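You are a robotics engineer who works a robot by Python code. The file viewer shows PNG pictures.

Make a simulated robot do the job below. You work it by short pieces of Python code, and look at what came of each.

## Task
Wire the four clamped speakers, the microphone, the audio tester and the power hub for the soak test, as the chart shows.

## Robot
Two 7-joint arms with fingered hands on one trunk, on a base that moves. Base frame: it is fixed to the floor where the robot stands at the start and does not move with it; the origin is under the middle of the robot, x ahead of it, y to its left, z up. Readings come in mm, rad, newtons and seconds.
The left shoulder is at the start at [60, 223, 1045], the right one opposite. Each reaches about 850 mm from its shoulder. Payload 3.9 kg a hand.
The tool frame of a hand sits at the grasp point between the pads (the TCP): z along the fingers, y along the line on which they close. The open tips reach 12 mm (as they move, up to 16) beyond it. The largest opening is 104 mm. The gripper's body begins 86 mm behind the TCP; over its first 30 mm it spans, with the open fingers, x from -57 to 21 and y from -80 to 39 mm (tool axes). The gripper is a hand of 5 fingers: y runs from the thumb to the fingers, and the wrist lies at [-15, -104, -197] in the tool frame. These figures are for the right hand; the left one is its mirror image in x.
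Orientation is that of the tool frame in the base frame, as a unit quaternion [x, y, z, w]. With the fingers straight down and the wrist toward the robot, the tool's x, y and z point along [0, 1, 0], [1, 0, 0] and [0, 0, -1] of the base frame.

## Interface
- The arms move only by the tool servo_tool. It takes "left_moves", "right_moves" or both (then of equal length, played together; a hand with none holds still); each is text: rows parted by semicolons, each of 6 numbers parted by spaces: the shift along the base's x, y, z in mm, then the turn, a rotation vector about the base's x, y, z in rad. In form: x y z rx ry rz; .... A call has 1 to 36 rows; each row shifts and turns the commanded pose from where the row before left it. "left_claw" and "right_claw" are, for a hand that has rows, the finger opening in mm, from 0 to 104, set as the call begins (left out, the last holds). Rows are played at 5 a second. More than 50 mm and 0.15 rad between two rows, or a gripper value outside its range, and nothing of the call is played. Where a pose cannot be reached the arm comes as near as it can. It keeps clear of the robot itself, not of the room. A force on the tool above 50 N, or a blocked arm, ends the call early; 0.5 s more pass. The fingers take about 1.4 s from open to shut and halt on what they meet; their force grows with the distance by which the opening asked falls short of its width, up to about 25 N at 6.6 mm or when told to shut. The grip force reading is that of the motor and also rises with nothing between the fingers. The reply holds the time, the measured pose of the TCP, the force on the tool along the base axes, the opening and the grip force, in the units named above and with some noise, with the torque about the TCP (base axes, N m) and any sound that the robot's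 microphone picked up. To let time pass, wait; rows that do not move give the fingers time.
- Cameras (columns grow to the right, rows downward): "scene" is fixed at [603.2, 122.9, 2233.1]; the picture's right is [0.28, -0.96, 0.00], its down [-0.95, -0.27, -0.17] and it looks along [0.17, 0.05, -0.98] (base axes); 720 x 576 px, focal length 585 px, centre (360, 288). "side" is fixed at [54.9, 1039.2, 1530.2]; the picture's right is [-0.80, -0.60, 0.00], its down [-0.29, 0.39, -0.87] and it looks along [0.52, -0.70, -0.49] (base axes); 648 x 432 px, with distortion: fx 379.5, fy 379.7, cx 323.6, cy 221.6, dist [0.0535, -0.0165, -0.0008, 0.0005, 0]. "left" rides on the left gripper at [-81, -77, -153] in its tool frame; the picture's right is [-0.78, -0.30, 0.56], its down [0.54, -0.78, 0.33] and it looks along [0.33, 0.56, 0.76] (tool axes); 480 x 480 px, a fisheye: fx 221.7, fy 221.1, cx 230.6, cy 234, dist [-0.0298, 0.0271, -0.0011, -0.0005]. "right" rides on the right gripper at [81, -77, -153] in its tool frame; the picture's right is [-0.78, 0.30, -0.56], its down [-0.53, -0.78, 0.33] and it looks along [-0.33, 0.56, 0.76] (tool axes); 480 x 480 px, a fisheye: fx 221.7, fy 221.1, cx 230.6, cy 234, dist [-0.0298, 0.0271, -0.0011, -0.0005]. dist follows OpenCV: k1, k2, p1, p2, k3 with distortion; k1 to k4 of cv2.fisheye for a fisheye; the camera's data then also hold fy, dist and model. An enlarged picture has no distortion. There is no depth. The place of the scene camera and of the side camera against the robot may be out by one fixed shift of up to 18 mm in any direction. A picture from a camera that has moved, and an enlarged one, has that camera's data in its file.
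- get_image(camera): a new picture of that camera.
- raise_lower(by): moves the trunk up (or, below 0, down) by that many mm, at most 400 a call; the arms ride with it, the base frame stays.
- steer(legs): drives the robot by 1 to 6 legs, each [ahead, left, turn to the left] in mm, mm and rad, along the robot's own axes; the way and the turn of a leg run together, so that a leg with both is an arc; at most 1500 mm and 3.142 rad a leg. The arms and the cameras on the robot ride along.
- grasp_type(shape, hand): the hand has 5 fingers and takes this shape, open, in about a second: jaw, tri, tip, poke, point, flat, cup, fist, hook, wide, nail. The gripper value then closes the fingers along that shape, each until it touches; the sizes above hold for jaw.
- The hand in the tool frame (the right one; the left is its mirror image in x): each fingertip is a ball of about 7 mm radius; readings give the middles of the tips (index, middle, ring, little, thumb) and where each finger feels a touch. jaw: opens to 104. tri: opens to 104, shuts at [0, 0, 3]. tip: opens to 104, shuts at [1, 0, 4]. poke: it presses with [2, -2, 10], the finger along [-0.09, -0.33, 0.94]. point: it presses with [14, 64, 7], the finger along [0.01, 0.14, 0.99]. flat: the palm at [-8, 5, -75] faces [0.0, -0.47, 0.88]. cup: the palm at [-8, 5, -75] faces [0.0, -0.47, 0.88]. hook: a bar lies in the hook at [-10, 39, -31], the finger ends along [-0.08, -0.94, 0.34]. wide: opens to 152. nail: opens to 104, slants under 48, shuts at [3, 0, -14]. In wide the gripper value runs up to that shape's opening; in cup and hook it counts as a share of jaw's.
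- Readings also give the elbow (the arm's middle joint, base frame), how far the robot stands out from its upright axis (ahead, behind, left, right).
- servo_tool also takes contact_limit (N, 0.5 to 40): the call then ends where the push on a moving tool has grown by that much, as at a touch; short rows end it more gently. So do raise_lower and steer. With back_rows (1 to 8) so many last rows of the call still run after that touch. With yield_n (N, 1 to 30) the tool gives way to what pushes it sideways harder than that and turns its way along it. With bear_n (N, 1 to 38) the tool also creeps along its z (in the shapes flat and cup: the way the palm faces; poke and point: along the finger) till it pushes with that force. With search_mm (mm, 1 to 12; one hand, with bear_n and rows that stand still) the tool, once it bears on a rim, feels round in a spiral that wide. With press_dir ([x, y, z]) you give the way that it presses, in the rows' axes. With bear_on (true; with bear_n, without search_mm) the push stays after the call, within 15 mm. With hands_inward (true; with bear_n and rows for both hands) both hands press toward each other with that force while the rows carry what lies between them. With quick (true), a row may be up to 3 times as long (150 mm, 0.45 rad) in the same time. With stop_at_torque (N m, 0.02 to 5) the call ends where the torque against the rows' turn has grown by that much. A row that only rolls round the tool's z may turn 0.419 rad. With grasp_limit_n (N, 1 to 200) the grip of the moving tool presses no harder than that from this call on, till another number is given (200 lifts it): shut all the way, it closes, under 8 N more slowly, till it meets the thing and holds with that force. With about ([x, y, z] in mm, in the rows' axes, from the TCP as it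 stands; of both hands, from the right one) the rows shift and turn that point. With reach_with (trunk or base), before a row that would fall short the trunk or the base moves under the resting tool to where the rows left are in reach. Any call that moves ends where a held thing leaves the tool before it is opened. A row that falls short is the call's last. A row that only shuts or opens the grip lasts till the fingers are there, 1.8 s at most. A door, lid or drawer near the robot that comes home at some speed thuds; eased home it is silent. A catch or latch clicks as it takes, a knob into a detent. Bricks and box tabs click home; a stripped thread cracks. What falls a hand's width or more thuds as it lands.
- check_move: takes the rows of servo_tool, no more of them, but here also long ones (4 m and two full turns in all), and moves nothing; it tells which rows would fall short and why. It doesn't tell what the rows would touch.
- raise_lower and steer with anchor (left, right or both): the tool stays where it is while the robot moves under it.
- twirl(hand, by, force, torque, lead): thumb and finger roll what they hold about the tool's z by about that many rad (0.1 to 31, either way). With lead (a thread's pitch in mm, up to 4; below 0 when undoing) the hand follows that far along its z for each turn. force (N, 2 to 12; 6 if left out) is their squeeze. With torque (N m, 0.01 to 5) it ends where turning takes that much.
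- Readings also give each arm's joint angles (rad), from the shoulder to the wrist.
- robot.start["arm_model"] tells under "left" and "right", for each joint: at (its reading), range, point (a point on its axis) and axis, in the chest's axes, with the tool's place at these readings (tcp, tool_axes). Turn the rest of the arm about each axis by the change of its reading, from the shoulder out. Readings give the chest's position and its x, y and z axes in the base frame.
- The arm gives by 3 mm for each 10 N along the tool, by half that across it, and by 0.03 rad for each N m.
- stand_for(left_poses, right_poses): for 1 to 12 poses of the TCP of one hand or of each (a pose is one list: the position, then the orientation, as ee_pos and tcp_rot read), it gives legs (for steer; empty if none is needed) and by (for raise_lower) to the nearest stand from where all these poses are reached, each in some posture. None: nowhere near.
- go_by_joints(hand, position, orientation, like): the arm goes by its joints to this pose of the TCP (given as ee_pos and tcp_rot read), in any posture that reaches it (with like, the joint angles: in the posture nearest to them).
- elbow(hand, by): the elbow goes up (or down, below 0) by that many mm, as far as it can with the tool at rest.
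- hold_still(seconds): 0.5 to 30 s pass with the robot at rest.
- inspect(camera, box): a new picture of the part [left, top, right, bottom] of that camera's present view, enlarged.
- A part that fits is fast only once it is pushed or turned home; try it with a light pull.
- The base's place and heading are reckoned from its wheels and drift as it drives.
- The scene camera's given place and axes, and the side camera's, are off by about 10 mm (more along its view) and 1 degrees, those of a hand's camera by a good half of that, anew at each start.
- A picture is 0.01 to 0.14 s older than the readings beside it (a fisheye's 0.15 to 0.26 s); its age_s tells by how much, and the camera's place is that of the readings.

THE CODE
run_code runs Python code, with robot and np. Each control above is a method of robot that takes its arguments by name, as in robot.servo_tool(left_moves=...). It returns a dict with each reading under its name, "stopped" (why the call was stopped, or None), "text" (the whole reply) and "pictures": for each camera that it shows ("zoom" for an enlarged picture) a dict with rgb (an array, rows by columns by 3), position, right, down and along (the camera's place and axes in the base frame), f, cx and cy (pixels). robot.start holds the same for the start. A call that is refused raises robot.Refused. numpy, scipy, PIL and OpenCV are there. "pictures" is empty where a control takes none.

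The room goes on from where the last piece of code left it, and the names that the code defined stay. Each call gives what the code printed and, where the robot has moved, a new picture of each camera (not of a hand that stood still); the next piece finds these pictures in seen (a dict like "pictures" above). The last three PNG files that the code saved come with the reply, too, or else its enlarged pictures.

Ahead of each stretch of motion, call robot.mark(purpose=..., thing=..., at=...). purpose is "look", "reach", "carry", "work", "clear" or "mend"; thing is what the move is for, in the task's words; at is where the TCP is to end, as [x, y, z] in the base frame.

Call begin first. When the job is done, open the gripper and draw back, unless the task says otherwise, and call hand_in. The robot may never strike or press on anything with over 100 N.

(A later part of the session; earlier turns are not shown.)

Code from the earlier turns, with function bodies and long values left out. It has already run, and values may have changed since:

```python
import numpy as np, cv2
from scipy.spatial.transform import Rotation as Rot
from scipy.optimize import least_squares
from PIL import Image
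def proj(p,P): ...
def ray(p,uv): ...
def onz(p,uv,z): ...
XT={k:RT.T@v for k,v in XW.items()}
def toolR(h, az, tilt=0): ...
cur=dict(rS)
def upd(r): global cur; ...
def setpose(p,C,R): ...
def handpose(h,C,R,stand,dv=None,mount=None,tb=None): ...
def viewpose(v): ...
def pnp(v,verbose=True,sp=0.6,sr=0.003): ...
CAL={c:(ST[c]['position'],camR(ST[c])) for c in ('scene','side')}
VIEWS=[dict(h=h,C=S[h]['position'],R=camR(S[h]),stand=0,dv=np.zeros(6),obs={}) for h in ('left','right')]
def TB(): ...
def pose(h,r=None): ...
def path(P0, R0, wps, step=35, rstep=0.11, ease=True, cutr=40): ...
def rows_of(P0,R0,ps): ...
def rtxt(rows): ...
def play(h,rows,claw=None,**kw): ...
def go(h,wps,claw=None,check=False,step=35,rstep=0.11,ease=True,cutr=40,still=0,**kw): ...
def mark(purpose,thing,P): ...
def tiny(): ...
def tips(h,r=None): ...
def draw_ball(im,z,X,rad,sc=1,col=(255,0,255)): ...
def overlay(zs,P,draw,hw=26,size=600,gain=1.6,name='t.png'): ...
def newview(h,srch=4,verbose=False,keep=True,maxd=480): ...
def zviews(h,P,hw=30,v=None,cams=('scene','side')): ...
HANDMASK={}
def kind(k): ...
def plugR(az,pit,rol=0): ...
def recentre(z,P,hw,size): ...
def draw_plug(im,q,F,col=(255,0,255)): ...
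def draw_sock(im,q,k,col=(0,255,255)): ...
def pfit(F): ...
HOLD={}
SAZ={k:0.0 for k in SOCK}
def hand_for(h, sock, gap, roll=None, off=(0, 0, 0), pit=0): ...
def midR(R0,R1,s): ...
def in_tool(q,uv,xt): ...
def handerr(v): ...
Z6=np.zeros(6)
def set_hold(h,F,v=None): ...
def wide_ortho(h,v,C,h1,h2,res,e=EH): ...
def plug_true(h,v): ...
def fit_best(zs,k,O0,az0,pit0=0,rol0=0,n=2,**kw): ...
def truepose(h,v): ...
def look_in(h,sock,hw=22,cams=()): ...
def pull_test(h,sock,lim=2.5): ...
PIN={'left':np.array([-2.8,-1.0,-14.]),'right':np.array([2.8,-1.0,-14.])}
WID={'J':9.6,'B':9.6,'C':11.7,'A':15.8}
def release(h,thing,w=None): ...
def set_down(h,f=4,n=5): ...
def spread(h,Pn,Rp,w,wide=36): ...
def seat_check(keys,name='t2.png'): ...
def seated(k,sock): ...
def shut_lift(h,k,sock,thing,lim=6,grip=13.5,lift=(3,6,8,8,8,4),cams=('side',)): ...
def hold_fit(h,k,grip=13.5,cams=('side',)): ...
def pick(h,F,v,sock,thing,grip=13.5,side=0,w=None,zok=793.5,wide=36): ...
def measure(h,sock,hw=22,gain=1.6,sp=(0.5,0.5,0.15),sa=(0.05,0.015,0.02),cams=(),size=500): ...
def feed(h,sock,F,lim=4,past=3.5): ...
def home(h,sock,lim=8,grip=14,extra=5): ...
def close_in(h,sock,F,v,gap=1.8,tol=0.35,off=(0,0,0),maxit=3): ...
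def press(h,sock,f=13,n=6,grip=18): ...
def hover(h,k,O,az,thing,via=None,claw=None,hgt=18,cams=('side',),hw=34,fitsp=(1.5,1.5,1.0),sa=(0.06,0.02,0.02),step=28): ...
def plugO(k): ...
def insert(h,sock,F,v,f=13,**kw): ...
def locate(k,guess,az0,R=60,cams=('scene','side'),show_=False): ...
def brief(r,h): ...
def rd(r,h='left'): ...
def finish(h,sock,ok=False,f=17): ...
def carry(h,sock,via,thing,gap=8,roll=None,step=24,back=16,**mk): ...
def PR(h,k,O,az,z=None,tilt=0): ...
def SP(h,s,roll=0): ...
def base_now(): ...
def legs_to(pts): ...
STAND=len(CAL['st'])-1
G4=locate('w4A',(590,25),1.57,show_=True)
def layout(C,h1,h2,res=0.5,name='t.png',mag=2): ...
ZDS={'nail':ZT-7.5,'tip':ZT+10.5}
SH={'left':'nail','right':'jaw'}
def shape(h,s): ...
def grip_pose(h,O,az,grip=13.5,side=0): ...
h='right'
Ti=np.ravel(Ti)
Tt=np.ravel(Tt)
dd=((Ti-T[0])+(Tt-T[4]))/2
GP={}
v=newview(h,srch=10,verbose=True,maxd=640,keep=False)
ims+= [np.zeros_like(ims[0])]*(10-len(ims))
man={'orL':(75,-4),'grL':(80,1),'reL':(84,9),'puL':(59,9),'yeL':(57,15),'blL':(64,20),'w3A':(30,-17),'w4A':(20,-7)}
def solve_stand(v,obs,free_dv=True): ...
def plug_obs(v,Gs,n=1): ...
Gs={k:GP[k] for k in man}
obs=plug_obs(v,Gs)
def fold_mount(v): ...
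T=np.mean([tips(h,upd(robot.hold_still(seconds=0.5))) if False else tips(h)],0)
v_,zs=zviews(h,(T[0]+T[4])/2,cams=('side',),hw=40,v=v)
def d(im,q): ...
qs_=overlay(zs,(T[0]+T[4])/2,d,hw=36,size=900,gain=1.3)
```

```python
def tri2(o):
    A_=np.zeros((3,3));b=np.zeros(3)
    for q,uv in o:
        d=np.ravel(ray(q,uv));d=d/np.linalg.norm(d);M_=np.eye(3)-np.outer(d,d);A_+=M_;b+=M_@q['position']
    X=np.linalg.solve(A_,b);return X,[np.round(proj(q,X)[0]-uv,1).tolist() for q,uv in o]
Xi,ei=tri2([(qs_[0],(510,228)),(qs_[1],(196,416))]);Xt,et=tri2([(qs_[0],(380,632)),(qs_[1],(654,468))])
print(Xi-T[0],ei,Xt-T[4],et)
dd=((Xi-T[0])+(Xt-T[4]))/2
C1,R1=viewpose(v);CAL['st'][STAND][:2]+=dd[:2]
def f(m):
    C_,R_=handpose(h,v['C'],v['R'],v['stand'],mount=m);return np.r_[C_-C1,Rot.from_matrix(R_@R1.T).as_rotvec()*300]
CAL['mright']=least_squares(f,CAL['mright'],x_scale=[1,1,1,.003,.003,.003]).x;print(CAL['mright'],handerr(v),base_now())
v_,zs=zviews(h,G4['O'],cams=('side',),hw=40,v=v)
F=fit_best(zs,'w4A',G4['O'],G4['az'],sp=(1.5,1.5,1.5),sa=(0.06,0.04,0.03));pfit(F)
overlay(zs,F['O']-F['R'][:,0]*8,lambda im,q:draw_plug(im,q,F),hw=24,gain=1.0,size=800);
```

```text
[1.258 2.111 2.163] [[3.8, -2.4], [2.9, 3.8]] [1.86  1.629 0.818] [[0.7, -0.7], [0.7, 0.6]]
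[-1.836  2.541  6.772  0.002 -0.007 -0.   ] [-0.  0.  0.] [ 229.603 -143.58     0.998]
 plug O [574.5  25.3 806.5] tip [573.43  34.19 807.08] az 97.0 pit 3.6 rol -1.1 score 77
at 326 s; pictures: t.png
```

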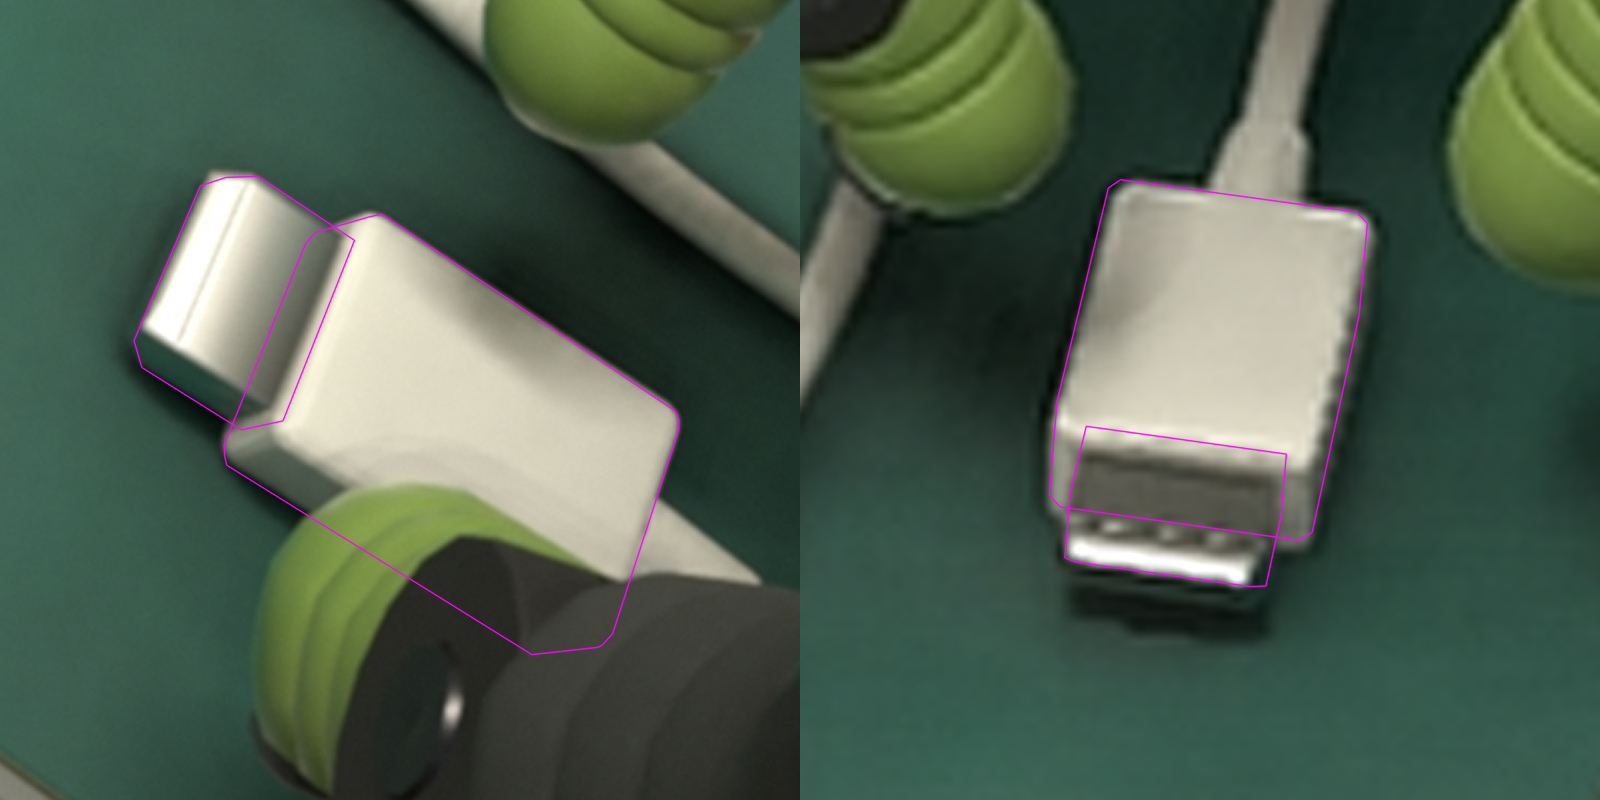

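```python
LOOSE={}   # loose plugs that serve as landmarks for the hand camera
def view2(h,srch=4,skip=(),verbose=False):
    v=newview(h,srch=srch,keep=False,maxd=560)
    if len(v['obs'])<9 and LOOSE:
        C_,R_=viewpose(v);p=dict(v['pic']);Gs={}
        for k,G in LOOSE.items():
            e=G['O']-C_;dist=np.linalg.norm(e)
            if k in skip or dist>420 or (R_@e)[2]/dist<0.4: continue
            setpose(p,C_,R_);u=proj(p,G['O'])[0].astype(int)
            if HANDMASK[h][min(max(u[1],0),479),min(max(u[0],0),479)]: continue
            Gs[k]=G
        for k,(P,d) in plug_obs(v,Gs).items(): XT['P'+k]=P;v['obs']['P'+k]=d
        pnp(v,verbose=True)
    return v
def hold_fit(h,k,grip=13.5,cams=('side',),pit0=0):
    v=view2(h,skip=(k,));P,R=truepose(h,v);xi=R[:,0]*(1 if h=='right' else -1);az=np.arctan2(xi[1],xi[0])
    O=P+R@PIN[h]+xi*(grip+1.0)+R@[0,-0.6,2 if SH[h]=='nail' else 2.5]
    v,zs=zviews(h,O,cams=cams,v=v);F=fit_best(zs,k,O,az,pit0,sp=(1.2,1.2,1.0),sa=(0.07,0.05,0.06),piv=grip);pfit(F)
    set_hold(h,F,v);HOLD[h]['pic']=zs[0];print(' hold',HOLD[h]['o'].round(1),np.degrees([F['az']-az,F['pit'],F['rol']]).round(1))
    overlay(zs,F['O']-xi*6,lambda im,q:draw_plug(im,q,F),hw=24,gain=1.2,size=600);return F
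def pick(h,F,v,sock,thing,grip=13.5,side=0,w=None,wide=36,lim=6,fd=4,cams=('side',)):
    k=F['k'];w=WID[kind(k)]+6 if w is None else w;he=handerr(v)*[1,1,0] if v is not None else 0;zok=ZDS[SH[h]]+1.0
    Pn,Rp=grip_pose(h,F['O']-he,F['az'],grip,side);mark('reach',thing,Pn)
    P0=pose(h)[0];hgt=P0[2]-Pn[2];lat=np.linalg.norm((P0-Pn)[:2])
    r=go(h,([(Pn+[0,0,14],Rp)] if hgt>15 else [])+[(Pn+[0,0,3.5],Rp)],claw=w if abs(w-cur[h+'_gripper_width'])>3.2 else None,step=4 if lat<6 else 5,cutr=4,contact_limit=4)
    z=set_down(h,f=fd,n=6)
    if SH[h]=='nail' and zok<z<zok+4.2: z=spread(h,Pn,Rp,w,wide)
    if z>zok: print('NOT DOWN',z);return None
    LOOSE.pop(k,None)
    return shut_lift(h,k,sock,thing,lim=lim,grip=grip,cams=cams)
LOOSE.update({k:GP[k] for k in ('w3A','orL','grL','reL','puL','yeL','blL','w2A','w1A')})
F0=F
F=pick(h,F0,v,'U3','white lead 4',grip=15.5,w=22,lim=8,fd=5)
print(cur['right_fingertips'])
```

```text
t 328.5   P [577.4   9.2 812.8] az 96.9 pitch -0.3 roll -0.1 F [-0.   0.7  0. ] w 21.7 gf 0.2 margin 0.20 j3 elbow [ 703.  -95. 1201.]
t 330.3   P [577.1   8.4 813. ] az 96.9 pitch -0.3 roll 0.1 F [0.8 0.6 5.6] w 22.6 gf 0.0 margin 0.19 j3 elbow [ 701.  -92. 1195.]
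    mean force: [0.18, -0.53, 4.25] touch: [[3.6, 19.7, 11.4], -, -, -, -]
NOT DOWN 813.0
[[-0.1, 17.9, 4.6], [-8.8, -4.1, -47.7], [-25.4, -6.8, -54.4], [-36.0, -8.6, -61.3], [-0.7, -20.2, 3.0]]
at 330 s; pictures: scene, right, side
```

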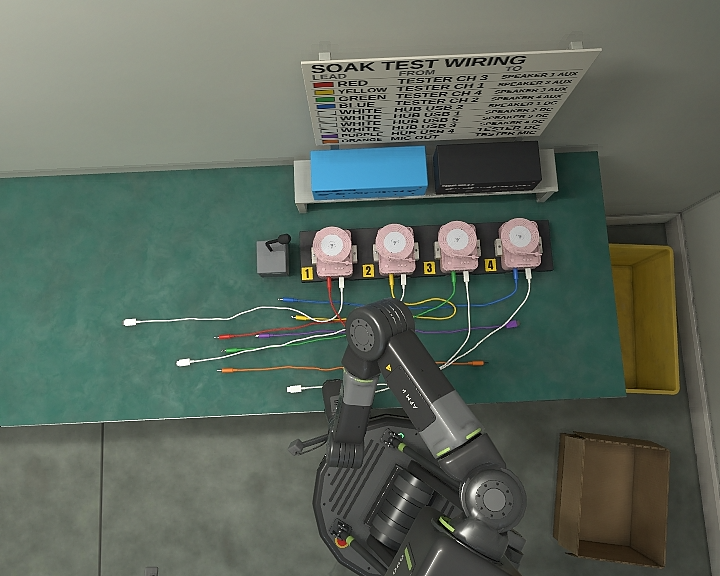

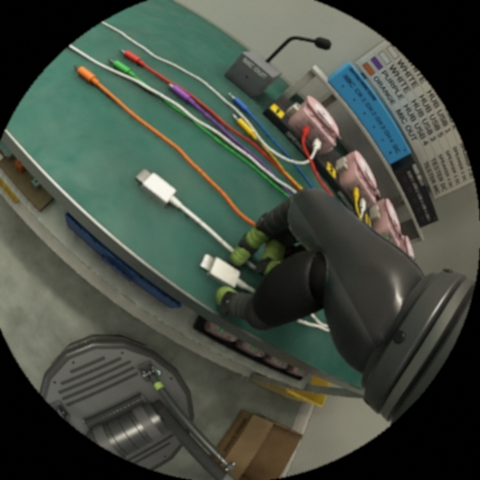

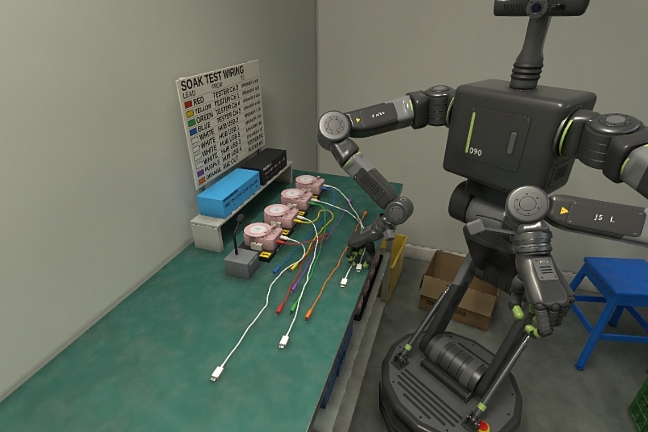

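```python
v=view2(h,skip=('w4A',));print(handerr(v))
T=tips(h);v_,zs=zviews(h,(T[0]+T[4])/2,cams=('side',),hw=40,v=v)
F=fit_best(zs,'w4A',F0['O'],F0['az'],F0['pit'],sp=(1.5,1.5,1.5),sa=(0.06,0.04,0.03));pfit(F)
def d(im,q):
    draw_plug(im,q,F)
    for i in (0,4): draw_ball(im,q,T[i],7,col=(255,255,0))
qs_=overlay(zs,(T[0]+T[4])/2,d,hw=36,size=900,gain=1.3);print(T[[0,4]])
```

```text
view n 6 dv [ 0.8 -0.5 -0.7  0.9  3.2  4.4] res med 0.19 max 0.27 
orL [ 0.6 -0.3  0. ] 43; grL [1.7 0.7 0. ] 25; reL [ 0.9 -0.   0. ] 32; puL [ 0.6 -0.4  0. ] 47; 
pnp n 10 dv [ 0.48 -0.08 -1.3 ] [0.001 0.004 0.004] res {'Ln1': 0.01, 'Lc1c': 0.42, 'Lc1d': 0.39, 'MIC': 0.29, 'CH1': 0.1, 'MO': 0.08, 'PorL': 0.19, 'PgrL': 0.6, 'PreL': 0.06, 'PpuL': 0.24}
[-0.244 -0.259  1.584]
 plug O [574.   24.7 805.9] tip [572.84  33.64 806.5 ] az 97.5 pit 4.0 rol 1.0 score 70
[[594.866  10.407 808.431]
 [557.109   5.249 809.971]]
at 330 s; pictures: t.png
```

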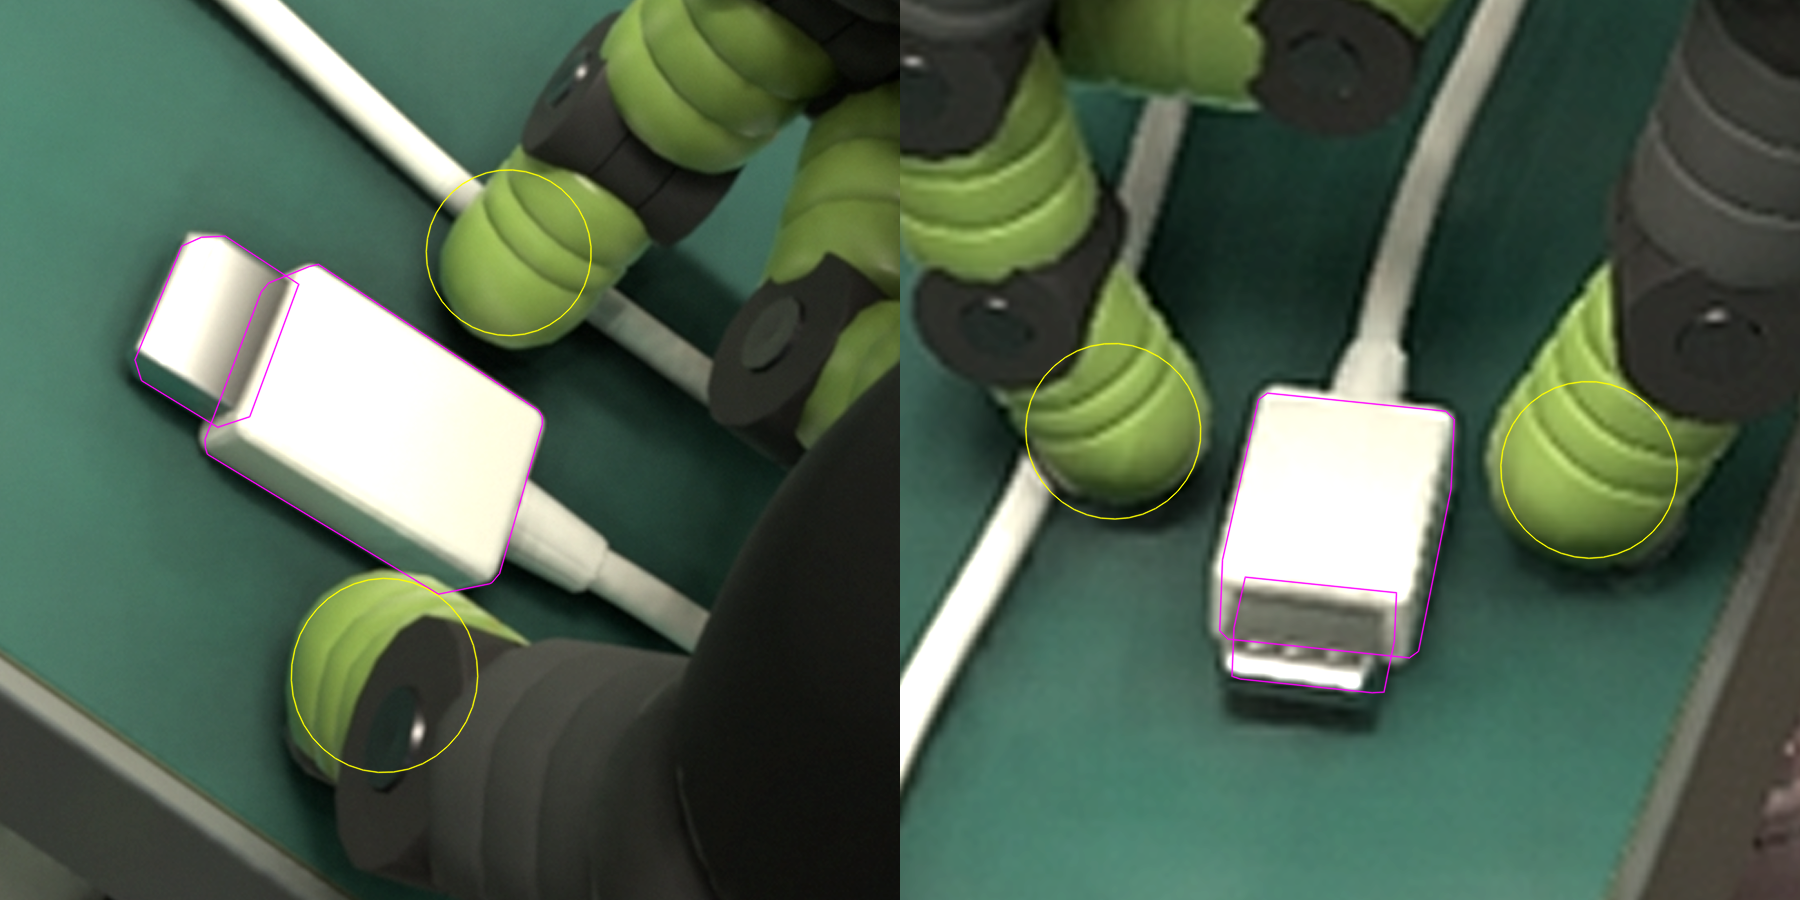

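```python
P,R=pose(h);A=TB()[0];dn_=(A.T@[0,0,-1]).tolist();rv=A.T@(R[:,0]*-0.04)
r=play(h,[np.r_[0,0,0,rv/2]]*2+[Z6]*2,bear_n=7,press_dir=dn_,bear_on=True);rd(r,h)
r=play(h,[Z6]*6,claw=0,grasp_limit_n=8,bear_n=5,press_dir=dn_);rd(r,h);print(cur['right_fingertips'])
mark('carry','white lead 4',XT['U3']+[-15,0,6])
r=play(h,[np.r_[0,0,z,0,0,0] for z in (3,5,6,4,0,0,0)]);rd(r,h);print(cur['right_fingertips'])
F=hold_fit(h,'w4A',15.5,pit0=0.05)
```

```text
t 331.6   P [576.4   9.2 812.7] az 96.9 pitch 0.0 roll 2.1 F [-0.4 -0.4  8.5] w 21.2 gf 0.0 margin 0.19 j3 elbow [ 698.  -84. 1194.]
    mean force: [-0.69, -0.3, 8.09] touch: [-, -, -, -, [3.3, -21.9, 11.6]]
t 333.6   P [576.7   8.8 812.9] az 97.0 pitch -0.1 roll 2.3 F [-1.9  1.1  5.5] w 8.6 gf 7.9 margin 0.19 j3 elbow [ 698.  -84. 1194.]
    mean force: [-1.47, -0.26, 4.42] touch: [[0.5, 6.0, 4.5], -, -, -, [1.6, -13.4, 6.7]]
[[1.0, 10.5, 4.6], [-9.2, -2.4, -57.1], [-24.9, -6.2, -63.7], [-36.7, -6.6, -70.5], [-0.3, -14.9, 2.2]]
t 335.1   P [576.6   9.4 828.8] az 97.0 pitch -0.3 roll 2.3 F [-0.5 -0.5  0.3] w 7.7 gf 8.1 margin 0.20 j3 elbow [ 702.  -91. 1202.]
    mean force: [-0.21, -0.26, 0.0] touch: [[-2.7, 8.5, 10.3], -, -, -, [-0.3, -6.0, 5.4]]
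[[0.8, 7.9, 3.3], [-8.6, -2.0, -59.7], [-25.6, -4.3, -65.8], [-37.2, -4.3, -70.1], [0.7, -11.1, 1.9]]
view n 8 dv [ 1.6 -0.5 -1.1 -3.1  3.1  3.5] res med 0.29 max 0.46 
orL [-0.1 -0.4  0. ] 38; grL [0.9 0.4 0. ] 24; reL [ 0.2  0.  -0. ] 31; puL [ 0.1 -0.2 -0. ] 48; w2A [-0.2  0.8 -0. ] 47; 
pnp n 13 dv [ 0.72 -0.71 -0.93] [-0.003  0.005  0.004] res {'Ln1': 0.09, 'Lc1b': 0.34, 'Lc1c': 0.47, 'Lc1d': 0.39, 'Lc2a': 0.5, 'MIC': 0.34, 'CH1': 0.12, 'MO': 0.12, 'PorL': 0.34, 'PgrL': 0.5, 'PreL': 0.14, 'PpuL': 0.12, 'Pw2A': 0.4}
 plug O [575.2  25.2 819.3] tip [574.21  34.15 818.44] az 96.2 pit -5.6 rol 2.6 score 36
 hold [17.4 -0.6 10.1] [-0.3 -5.6  2.6]
at 335 s; pictures: scene, right, side, t.png
```

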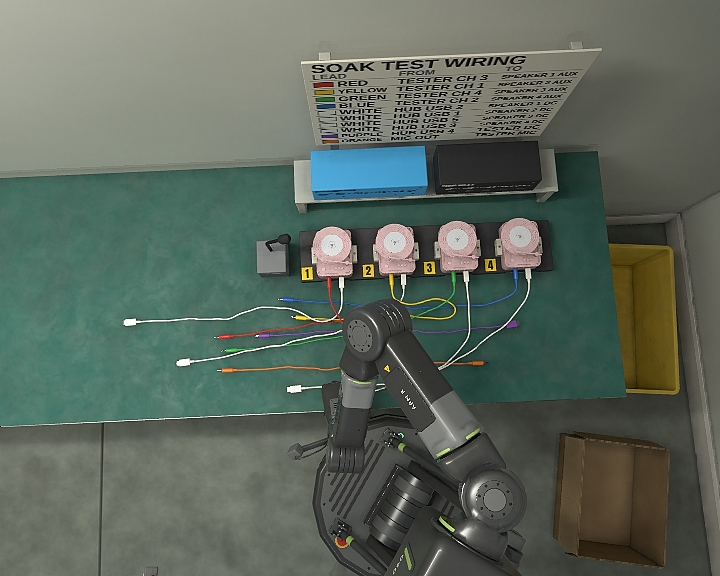

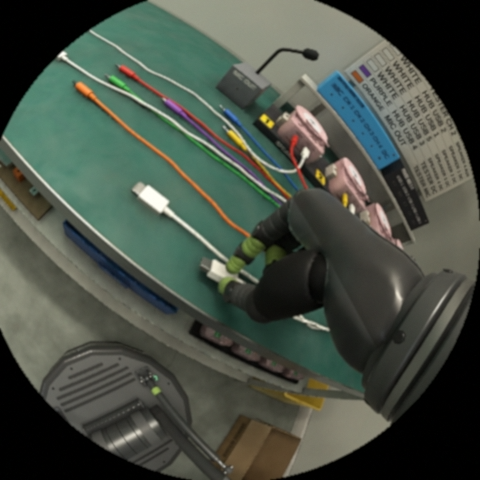

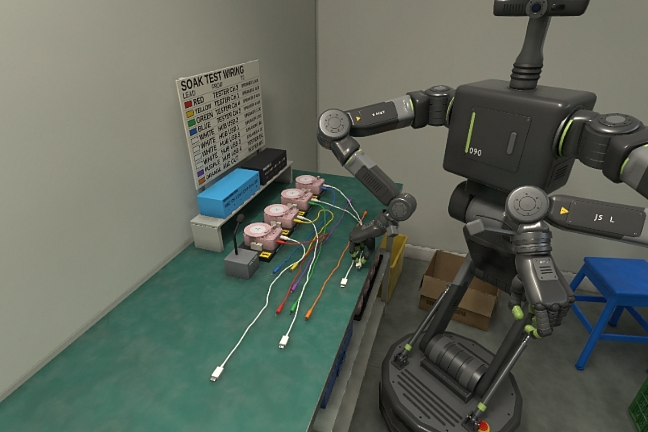

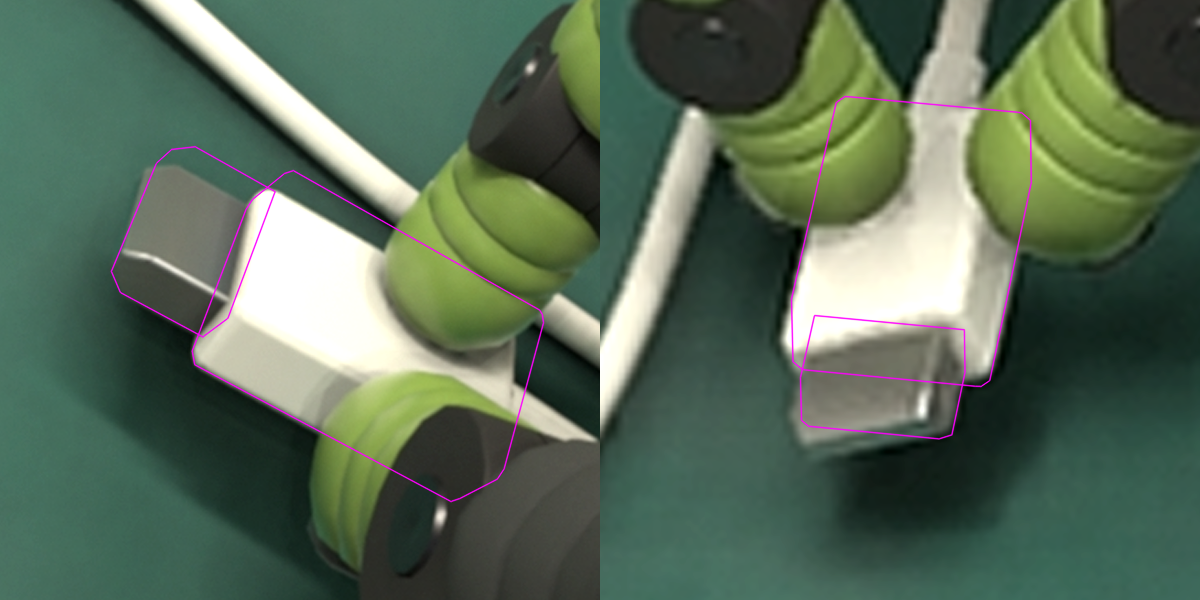

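```python
P,R=pose(h);mark('mend','white lead 4',P+[0,0,-16])
Rp=toolR(h,F0['az']);Pd=np.array([P[0]-1,P[1],814.5])
go(h,[(Pd,Rp)],step=5,contact_limit=4)
play(h,[Z6]*3,claw=50,grasp_limit_n=6)
Pn=Pd+[0,0,12]-Rp[:,0]*16
go(h,[(Pd+[0,0,12],Rp),(Pn,Rp)],step=8,cutr=5)
shape(h,'nail')
v=view2(h,skip=('w4A','w3A'));print(handerr(v))
v_,zs=zviews(h,F0['O'],cams=('side',),hw=50,v=v)
F=fit_best(zs,'w4A',F0['O'],F0['az'],F0['pit'],n=3,sp=(3,3,1.5),sa=(0.1,0.04,0.03));pfit(F)
overlay(zs,F['O']-F['R'][:,0]*16,lambda im,q:draw_plug(im,q,F),hw=45,size=700,gain=1.0);
```

```text
t 336.7 stopped in row 5 (right hand): the force on the tool changed  P [575.7   8.3 818. ] az 97.0 pitch -0.3 roll 0.6 F [0.5 0.1 1.4] w 5.2 gf 7.7 margin 0.20 j3 elbow [ 705.  -92. 1198.]
t 338.7   P [575.7   8.3 817.9] az 97.0 pitch -0.3 roll 0.6 F [-0.5 -0.1  0.4] w 49.9 gf 0.1 margin 0.20 j3 elbow [ 705.  -92. 1198.]
t 340.0   P [579.6  -7.9 824.8] az 97.6 pitch 0.2 roll -0.3 F [ 0.6  0.  -0.7] w 49.9 gf 0.0 margin 0.23 j3 elbow [ 715. -119. 1192.]
None 92.9 [[-0.6, 58.8, 1.7], [-9.2, -4.3, -47.4], [-24.7, -7.4, -56.0], [-36.5, -7.8, -62.1], [0.6, -58.9, 2.1]]
no landmarks
no landmarks
view: no landmarks
orL [-2.9  1.  -0. ] 40; grL [-2.4  2.  -0. ] 23; reL [-3.6  1.4 -0. ] 27; puL [-3.2  1.7 -0. ] 45; 
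pnp n 4 dv [ 0.67 -0.05  0.17] [-0.002  0.006  0.005] res {'PorL': 0.23, 'PgrL': 0.43, 'PreL': 0.16, 'PpuL': 0.11}
[ 0.458 -1.32   0.706]
 plug O [571.   24.2 806.3] tip [569.38  33.02 807.08] az 100.7 pit 5.0 rol -1.2 score 79
at 363 s; pictures: scene, right, side, t.png
```

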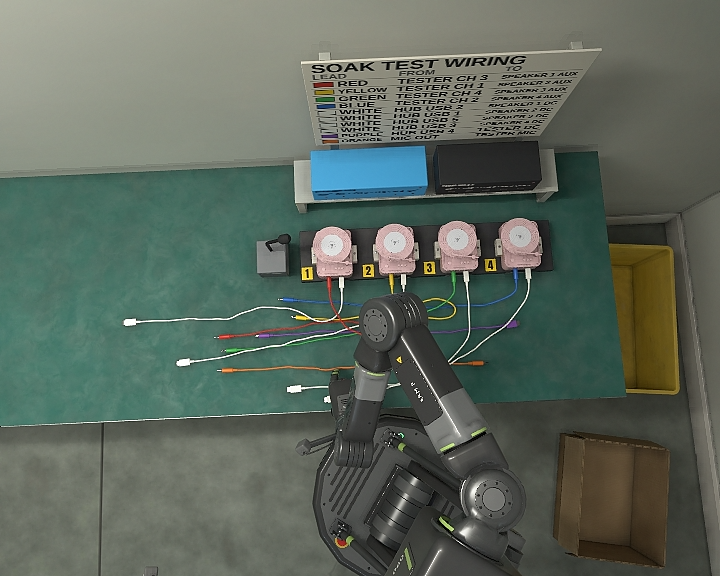

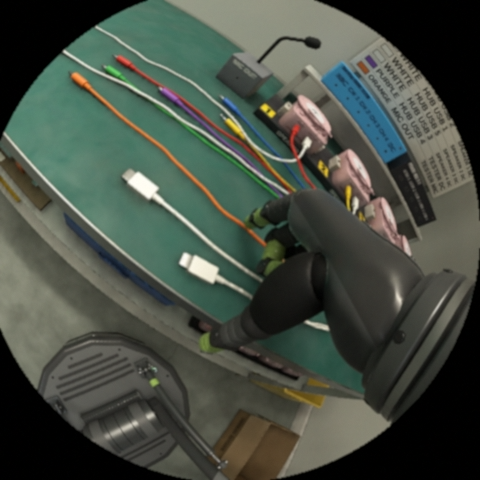

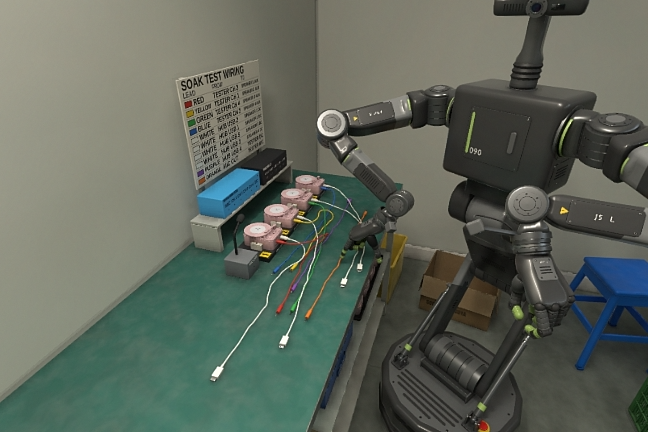

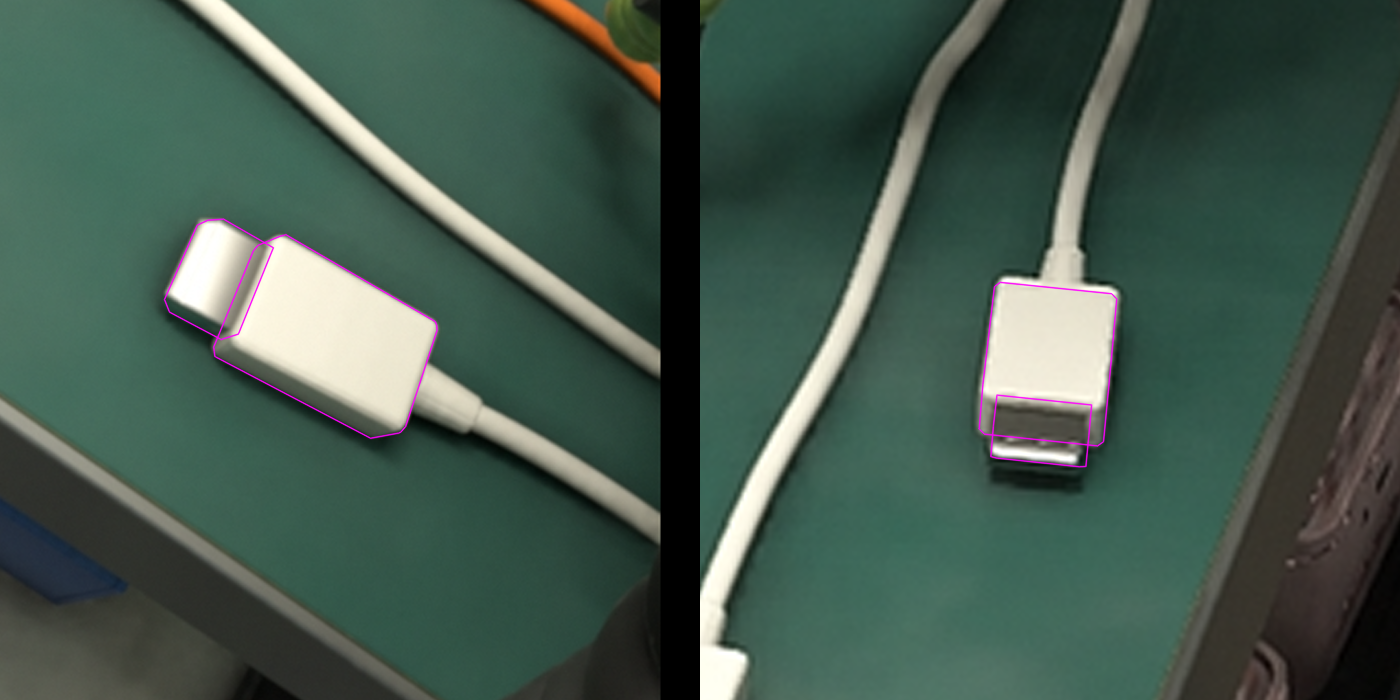

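```python
F0=F
def pick(h,F,v,sock,thing,grip=13.5,side=0,w=None,wide=36,lim=6,fd=4,cams=('side',),lift=(3,6,8,8,8,4)):
    k=F['k'];w=WID[kind(k)]+6 if w is None else w;he=handerr(v)*[1,1,0] if v is not None else 0;zok=ZDS[SH[h]]+1.0
    Pn,Rp=grip_pose(h,F['O']-he,F['az'],grip,side);mark('reach',thing,Pn)
    P0=pose(h)[0];hgt=P0[2]-Pn[2];lat=np.linalg.norm((P0-Pn)[:2]);dw=abs(w-cur[h+'_gripper_width'])
    if dw>25: go(h,[(Pn+[0,0,26],Rp)],claw=w,step=2,still=4)
    r=go(h,([(Pn+[0,0,14],Rp)] if hgt>15 else [])+[(Pn+[0,0,3.5],Rp)],claw=w if 3.2<dw<=25 else None,step=4 if lat<6 else 5,cutr=4,contact_limit=4)
    z=set_down(h,f=fd,n=6)
    if SH[h]=='nail' and zok<z<zok+4.2: z=spread(h,Pn,Rp,w,wide)
    if z>zok: print('NOT DOWN',z);return None
    LOOSE.pop(k,None)
    return shut_lift(h,k,sock,thing,lim=lim,grip=grip,cams=cams,lift=lift)
F=pick(h,F0,v,'U3','white lead 4',grip=32.5,w=15,lim=8,lift=(3,6,8,6))
print(cur['right_fingertips'])
```

```text
t 366.6   P [576.1  -7.6 819.9] az 100.2 pitch 0.0 roll 0.0 F [ 0.3 -0.6  0.5] w 15.0 gf 0.1 margin 0.21 j3 elbow [ 713. -115. 1192.]
t 368.8   P [578.   -9.6 795.9] az 100.8 pitch -0.0 roll 0.2 F [-0.  -0.1  0.1] w 15.1 gf 0.2 margin 0.18 j3 elbow [ 708. -115. 1177.]
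t 370.1   P [578.6 -10.  794. ] az 100.8 pitch -0.1 roll 0.3 F [ 1.1 -1.2  2.9] w 15.1 gf 0.1 margin 0.18 j3 elbow [ 710. -113. 1177.]
    mean force: [0.45, -0.36, 1.63] touch: [[6.3, 12.1, -7.8], -, -, -, -]
t 371.7   P [579.1  -9.8 792.7] az 100.8 pitch 0.1 roll 0.1 F [ 0.5 -0.2  1.9] w 34.3 gf 0.1 margin 0.18 j3 elbow [ 707. -114. 1171.]
t 372.3   P [579.4  -9.6 799.7] az 100.8 pitch -0.0 roll 0.2 F [-0.9 -0.4 -0.1] w 36.3 gf 0.1 margin 0.19 j3 elbow [ 709. -113. 1177.]
t 373.4   P [576.9  -8.5 797.6] az 100.8 pitch 0.1 roll 0.1 F [ 0.2  0.2 -0.5] w 18.5 gf 4.2 margin 0.19 j3 elbow [ 710. -115. 1179.]
t 375.0   P [578.3  -8.9 792.3] az 100.8 pitch 0.2 roll 0.0 F [ 0.4 -0.3  4.7] w 15.0 gf 0.1 margin 0.19 j3 elbow [ 710. -113. 1172.]
    mean force: [0.24, 0.08, 1.81] touch: [[6.3, 16.8, -7.4], -, -, -, -]
t 376.7   P [577.6  -8.5 791.7] az 100.7 pitch 0.0 roll -0.2 F [ 1.  -0.4  4. ] w 1.2 gf 4.8 margin 0.19 j3 elbow [ 710. -113. 1172.]
    mean force: [1.31, 0.29, 3.11] touch: [[6.5, 3.6, -9.9], -, -, -, [4.1, -3.7, -12.6]]
t 378.2   P [577.2  -8.6 815.7] az 100.7 pitch 0.1 roll -0.2 F [ 0.1 -1.8 -0.6] w 1.1 gf 4.5 margin 0.20 j3 elbow [ 712. -116. 1190.]
    mean force: [0.27, -0.06, 0.0] touch: [[3.9, 1.4, -10.2], -, -, -, [4.1, -3.9, -11.3]]
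view n 9 dv [ 0.6  0.2 -0.2 -2.8  5.3  3.7] res med 0.19 max 0.47 
 plug O [566.2  25.1 824.9] tip [563.9   33.84 824.61] az 104.6 pit -1.6 rol 2.2 score 88
 hold [35.8 -5.4 -8.9] [ 4.2 -1.6  2.2]
[[4.2, 6.0, -13.5], [-8.6, -4.4, -53.1], [-25.1, -6.3, -60.8], [-35.6, -7.0, -67.8], [3.3, -9.8, -15.2]]
at 378 s; pictures: scene, right, side, t.png
```

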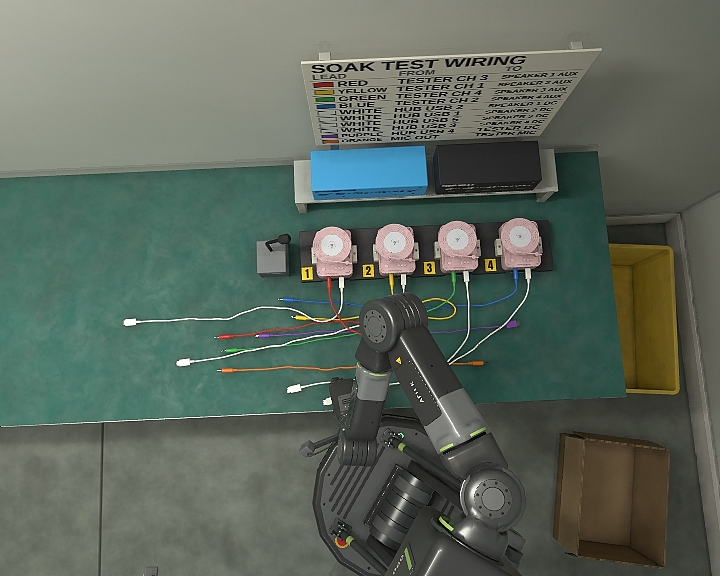

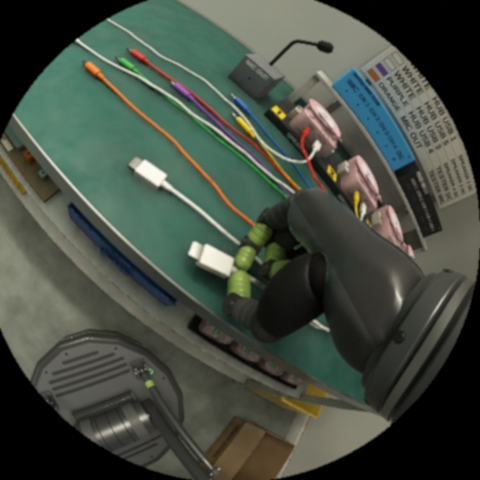

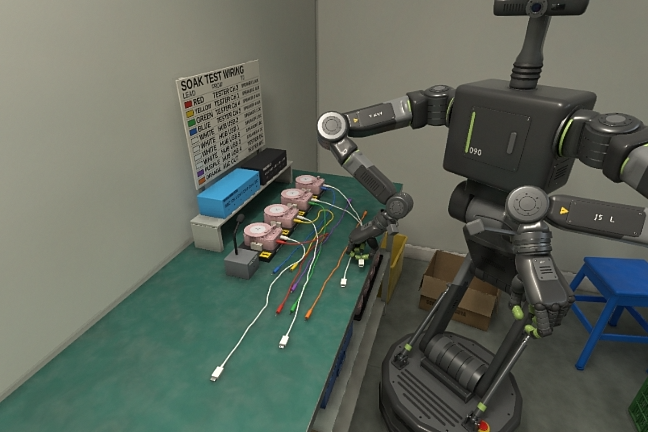

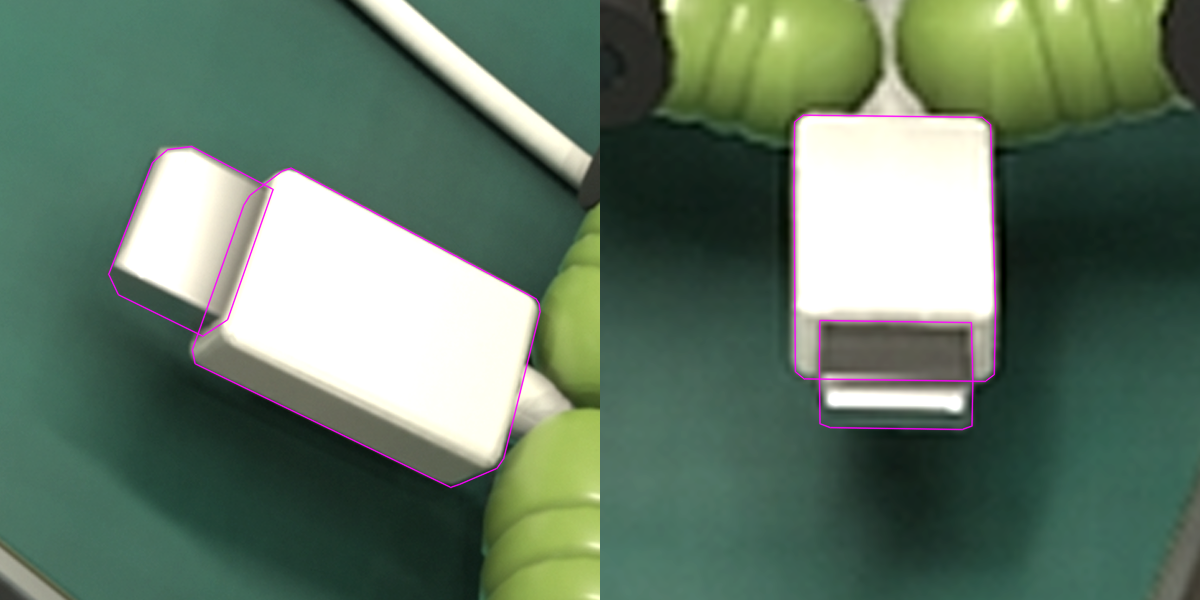

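```python
def carry(h,sock,via,thing,gap=8,roll=None,step=24,back=16,up=4,dry=False,meas=True,**mk):
    HOLD[h]['thing']=thing;P0,R0=pose(h);P1,R1=hand_for(h,sock,gap,roll);a=plugR(SAZ[sock],0)[:,0]
    wps=[(np.array(p,float),midR(R0,R1,s)) for p,s in via]+[(P1-a*back+[0,0,up],R1),(P1,R1)]
    rows=rows_of(P0,R0,path(P0,R0,wps,step,0.12,True,min(60,2*step)))
    rr=np.array(rows);k=int(np.ceil(len(rr)/36))
    chk=[np.r_[rr[i:i+k,:3].sum(0),rr[i:i+k,3:].sum(0)] for i in range(0,len(rr),k)]
    t=robot.check_move(**{h+'_moves':rtxt(chk)})['text'];print(len(rows),'rows',t.split('\n')[0][:600],'->',P1.round(1))
    if 'every row' not in t or dry: return None
    mark('carry',thing,P1)
    if len(rows)>32:
        r=play(h,rows[:len(rows)-min(30,len(rows)//2)]);rows=rows[len(rows)-min(30,len(rows)//2):]
        if r['stopped']: return None
    r=play(h,rows+[Z6]*4);rd(r,h)
    if r['stopped'] or not meas: return None
    rnd=kind(HOLD[h]['k']) in 'JB'
    return measure(h,sock,**({**dict(sa=(0.08,0.04,0.02),sp=(0.6,0.6,0.2)),**mk} if rnd else mk))
via=[((590,-60,880),0.05),((680,-330,1080),0.55),((790,-620,1180),1.0),((870,-540,1050),1.0),((915,-400,945),1.0)]
carry(h,'U3',via,'white lead 4',gap=10,step=44,dry=True);tiny()
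```

```text
29 rows right hand would fall short: row 4, 5, 6, 7, 8, 9, 10, 11, 12, 13, 14, 15, 16, 17, 18 (row 4: joint 4 at its end (1 is at the shoulder); short by 23.0 mm and 0.052 rad; another posture of the arm reaches the last pose; with reach_with the robot looks for a place from which the rows are in reach) -> [ 977.2 -369.8  918.2]
at 378 s; pictures: scene, side, t.png
```

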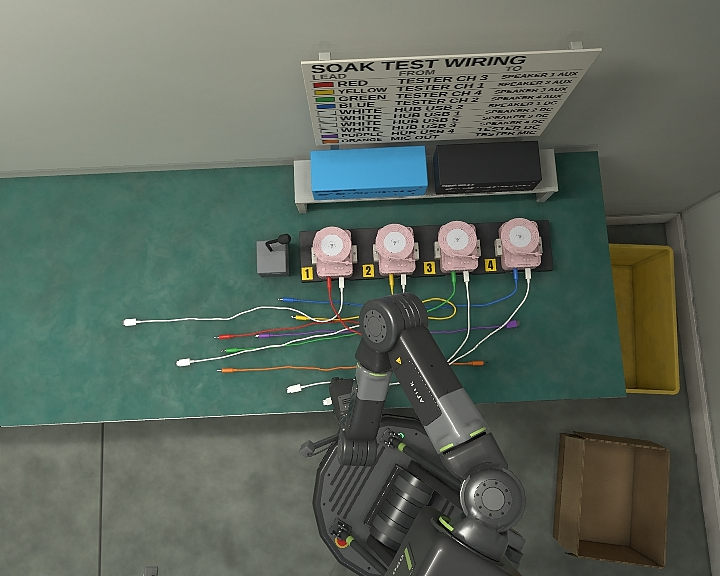

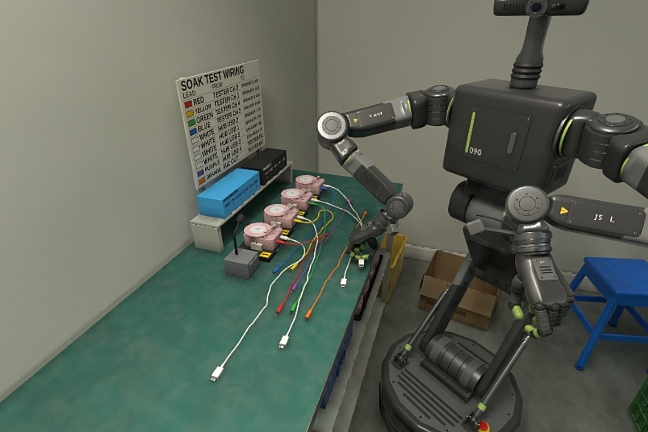

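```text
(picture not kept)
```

```python
for via in ([((650,-60,870),0.3),((770,-260,1000),0.85),((810,-640,1170),1.0),((875,-540,1040),1.0),((915,-400,945),1.0)],
            [((650,-60,870),0.3),((770,-260,960),0.85),((790,-690,1100),1.0),((875,-560,1010),1.0),((915,-400,945),1.0)],
            [((650,-60,860),0.3),((760,-280,930),0.85),((760,-740,1020),1.0),((870,-600,990),1.0),((915,-400,940),1.0)]):
    carry(h,'U3',via,'white lead 4',gap=10,step=44,dry=True)
tiny()
```

```text
34 rows every row is in reach -> [ 977.2 -369.8  918.2]
34 rows every row is in reach -> [ 977.2 -369.8  918.2]
36 rows every row is in reach -> [ 977.2 -369.8  918.2]
at 378 s; pictures: scene, side, t.png
```

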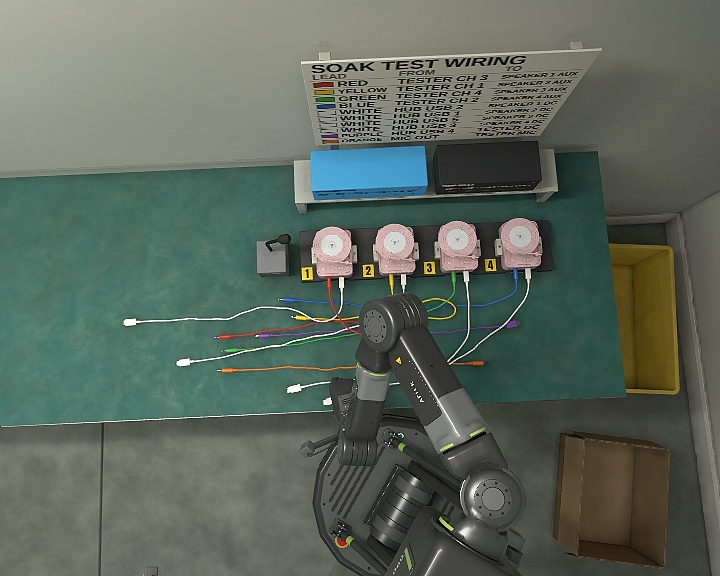

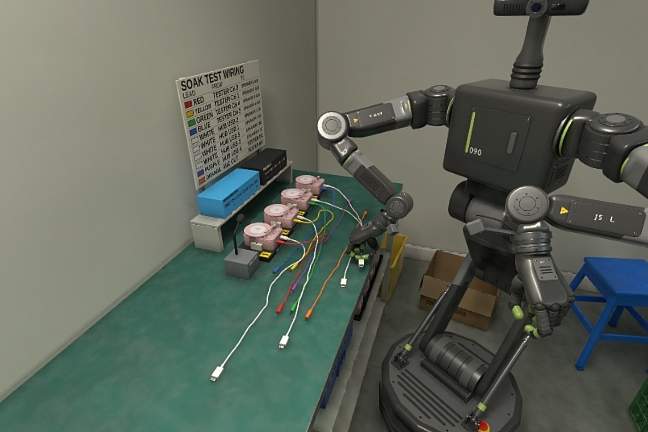

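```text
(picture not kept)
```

```python
via=[((650,-60,870),0.3),((770,-260,1000),0.85),((800,-670,1170),1.0),((875,-550,1035),1.0),((915,-400,945),1.0)]
carry(h,'U3',via,'white lead 4',gap=10,step=44,meas=False)
v=newview(h,verbose=True,keep=False,maxd=560,srch=6);print(handerr(v))
N=plug_true(h,v);pfit(N)
v_,zs=zviews(h,N['O'],cams=('side','scene'),v=v,hw=40)
def d(im,q):
    draw_plug(im,q,N,(255,255,0))
    for s in ('U2','U3','U4'): draw_sock(im,q,s)
overlay(zs,N['O'],d,hw=40,size=640,gain=1.3);
```

```text
35 rows every row is in reach -> [ 977.2 -369.8  918.2]
t 383.1   P [ 780.9 -403.5 1059.6] az 6.0 pitch 1.8 roll 2.0 F [ 0.7 -0.2 -0.6] w 0.0 gf 8.2 margin 0.28 j6 elbow [ 582. -524. 1362.]
t 388.3   P [ 978.  -369.4  916.2] az -4.0 pitch 1.9 roll 1.6 F [ 0.9  0.4 -1. ] w 0.0 gf 7.9 margin 0.41 j6 elbow [ 720. -397. 1231.]
    mean force: [0.23, -0.01, -0.29] touch: [[3.3, 0.8, -9.9], -, -, -, [4.2, -4.3, -9.5]]
no landmarks
no landmarks
view: no landmarks
[ 0. -0. -0.]
 plug O [1013.6 -366.1  926.1] tip [1022.62 -366.11  926.18] az 0.1 pit 0.2 rol 0.1 score 0
at 388 s; pictures: scene, right, side, t.png
```

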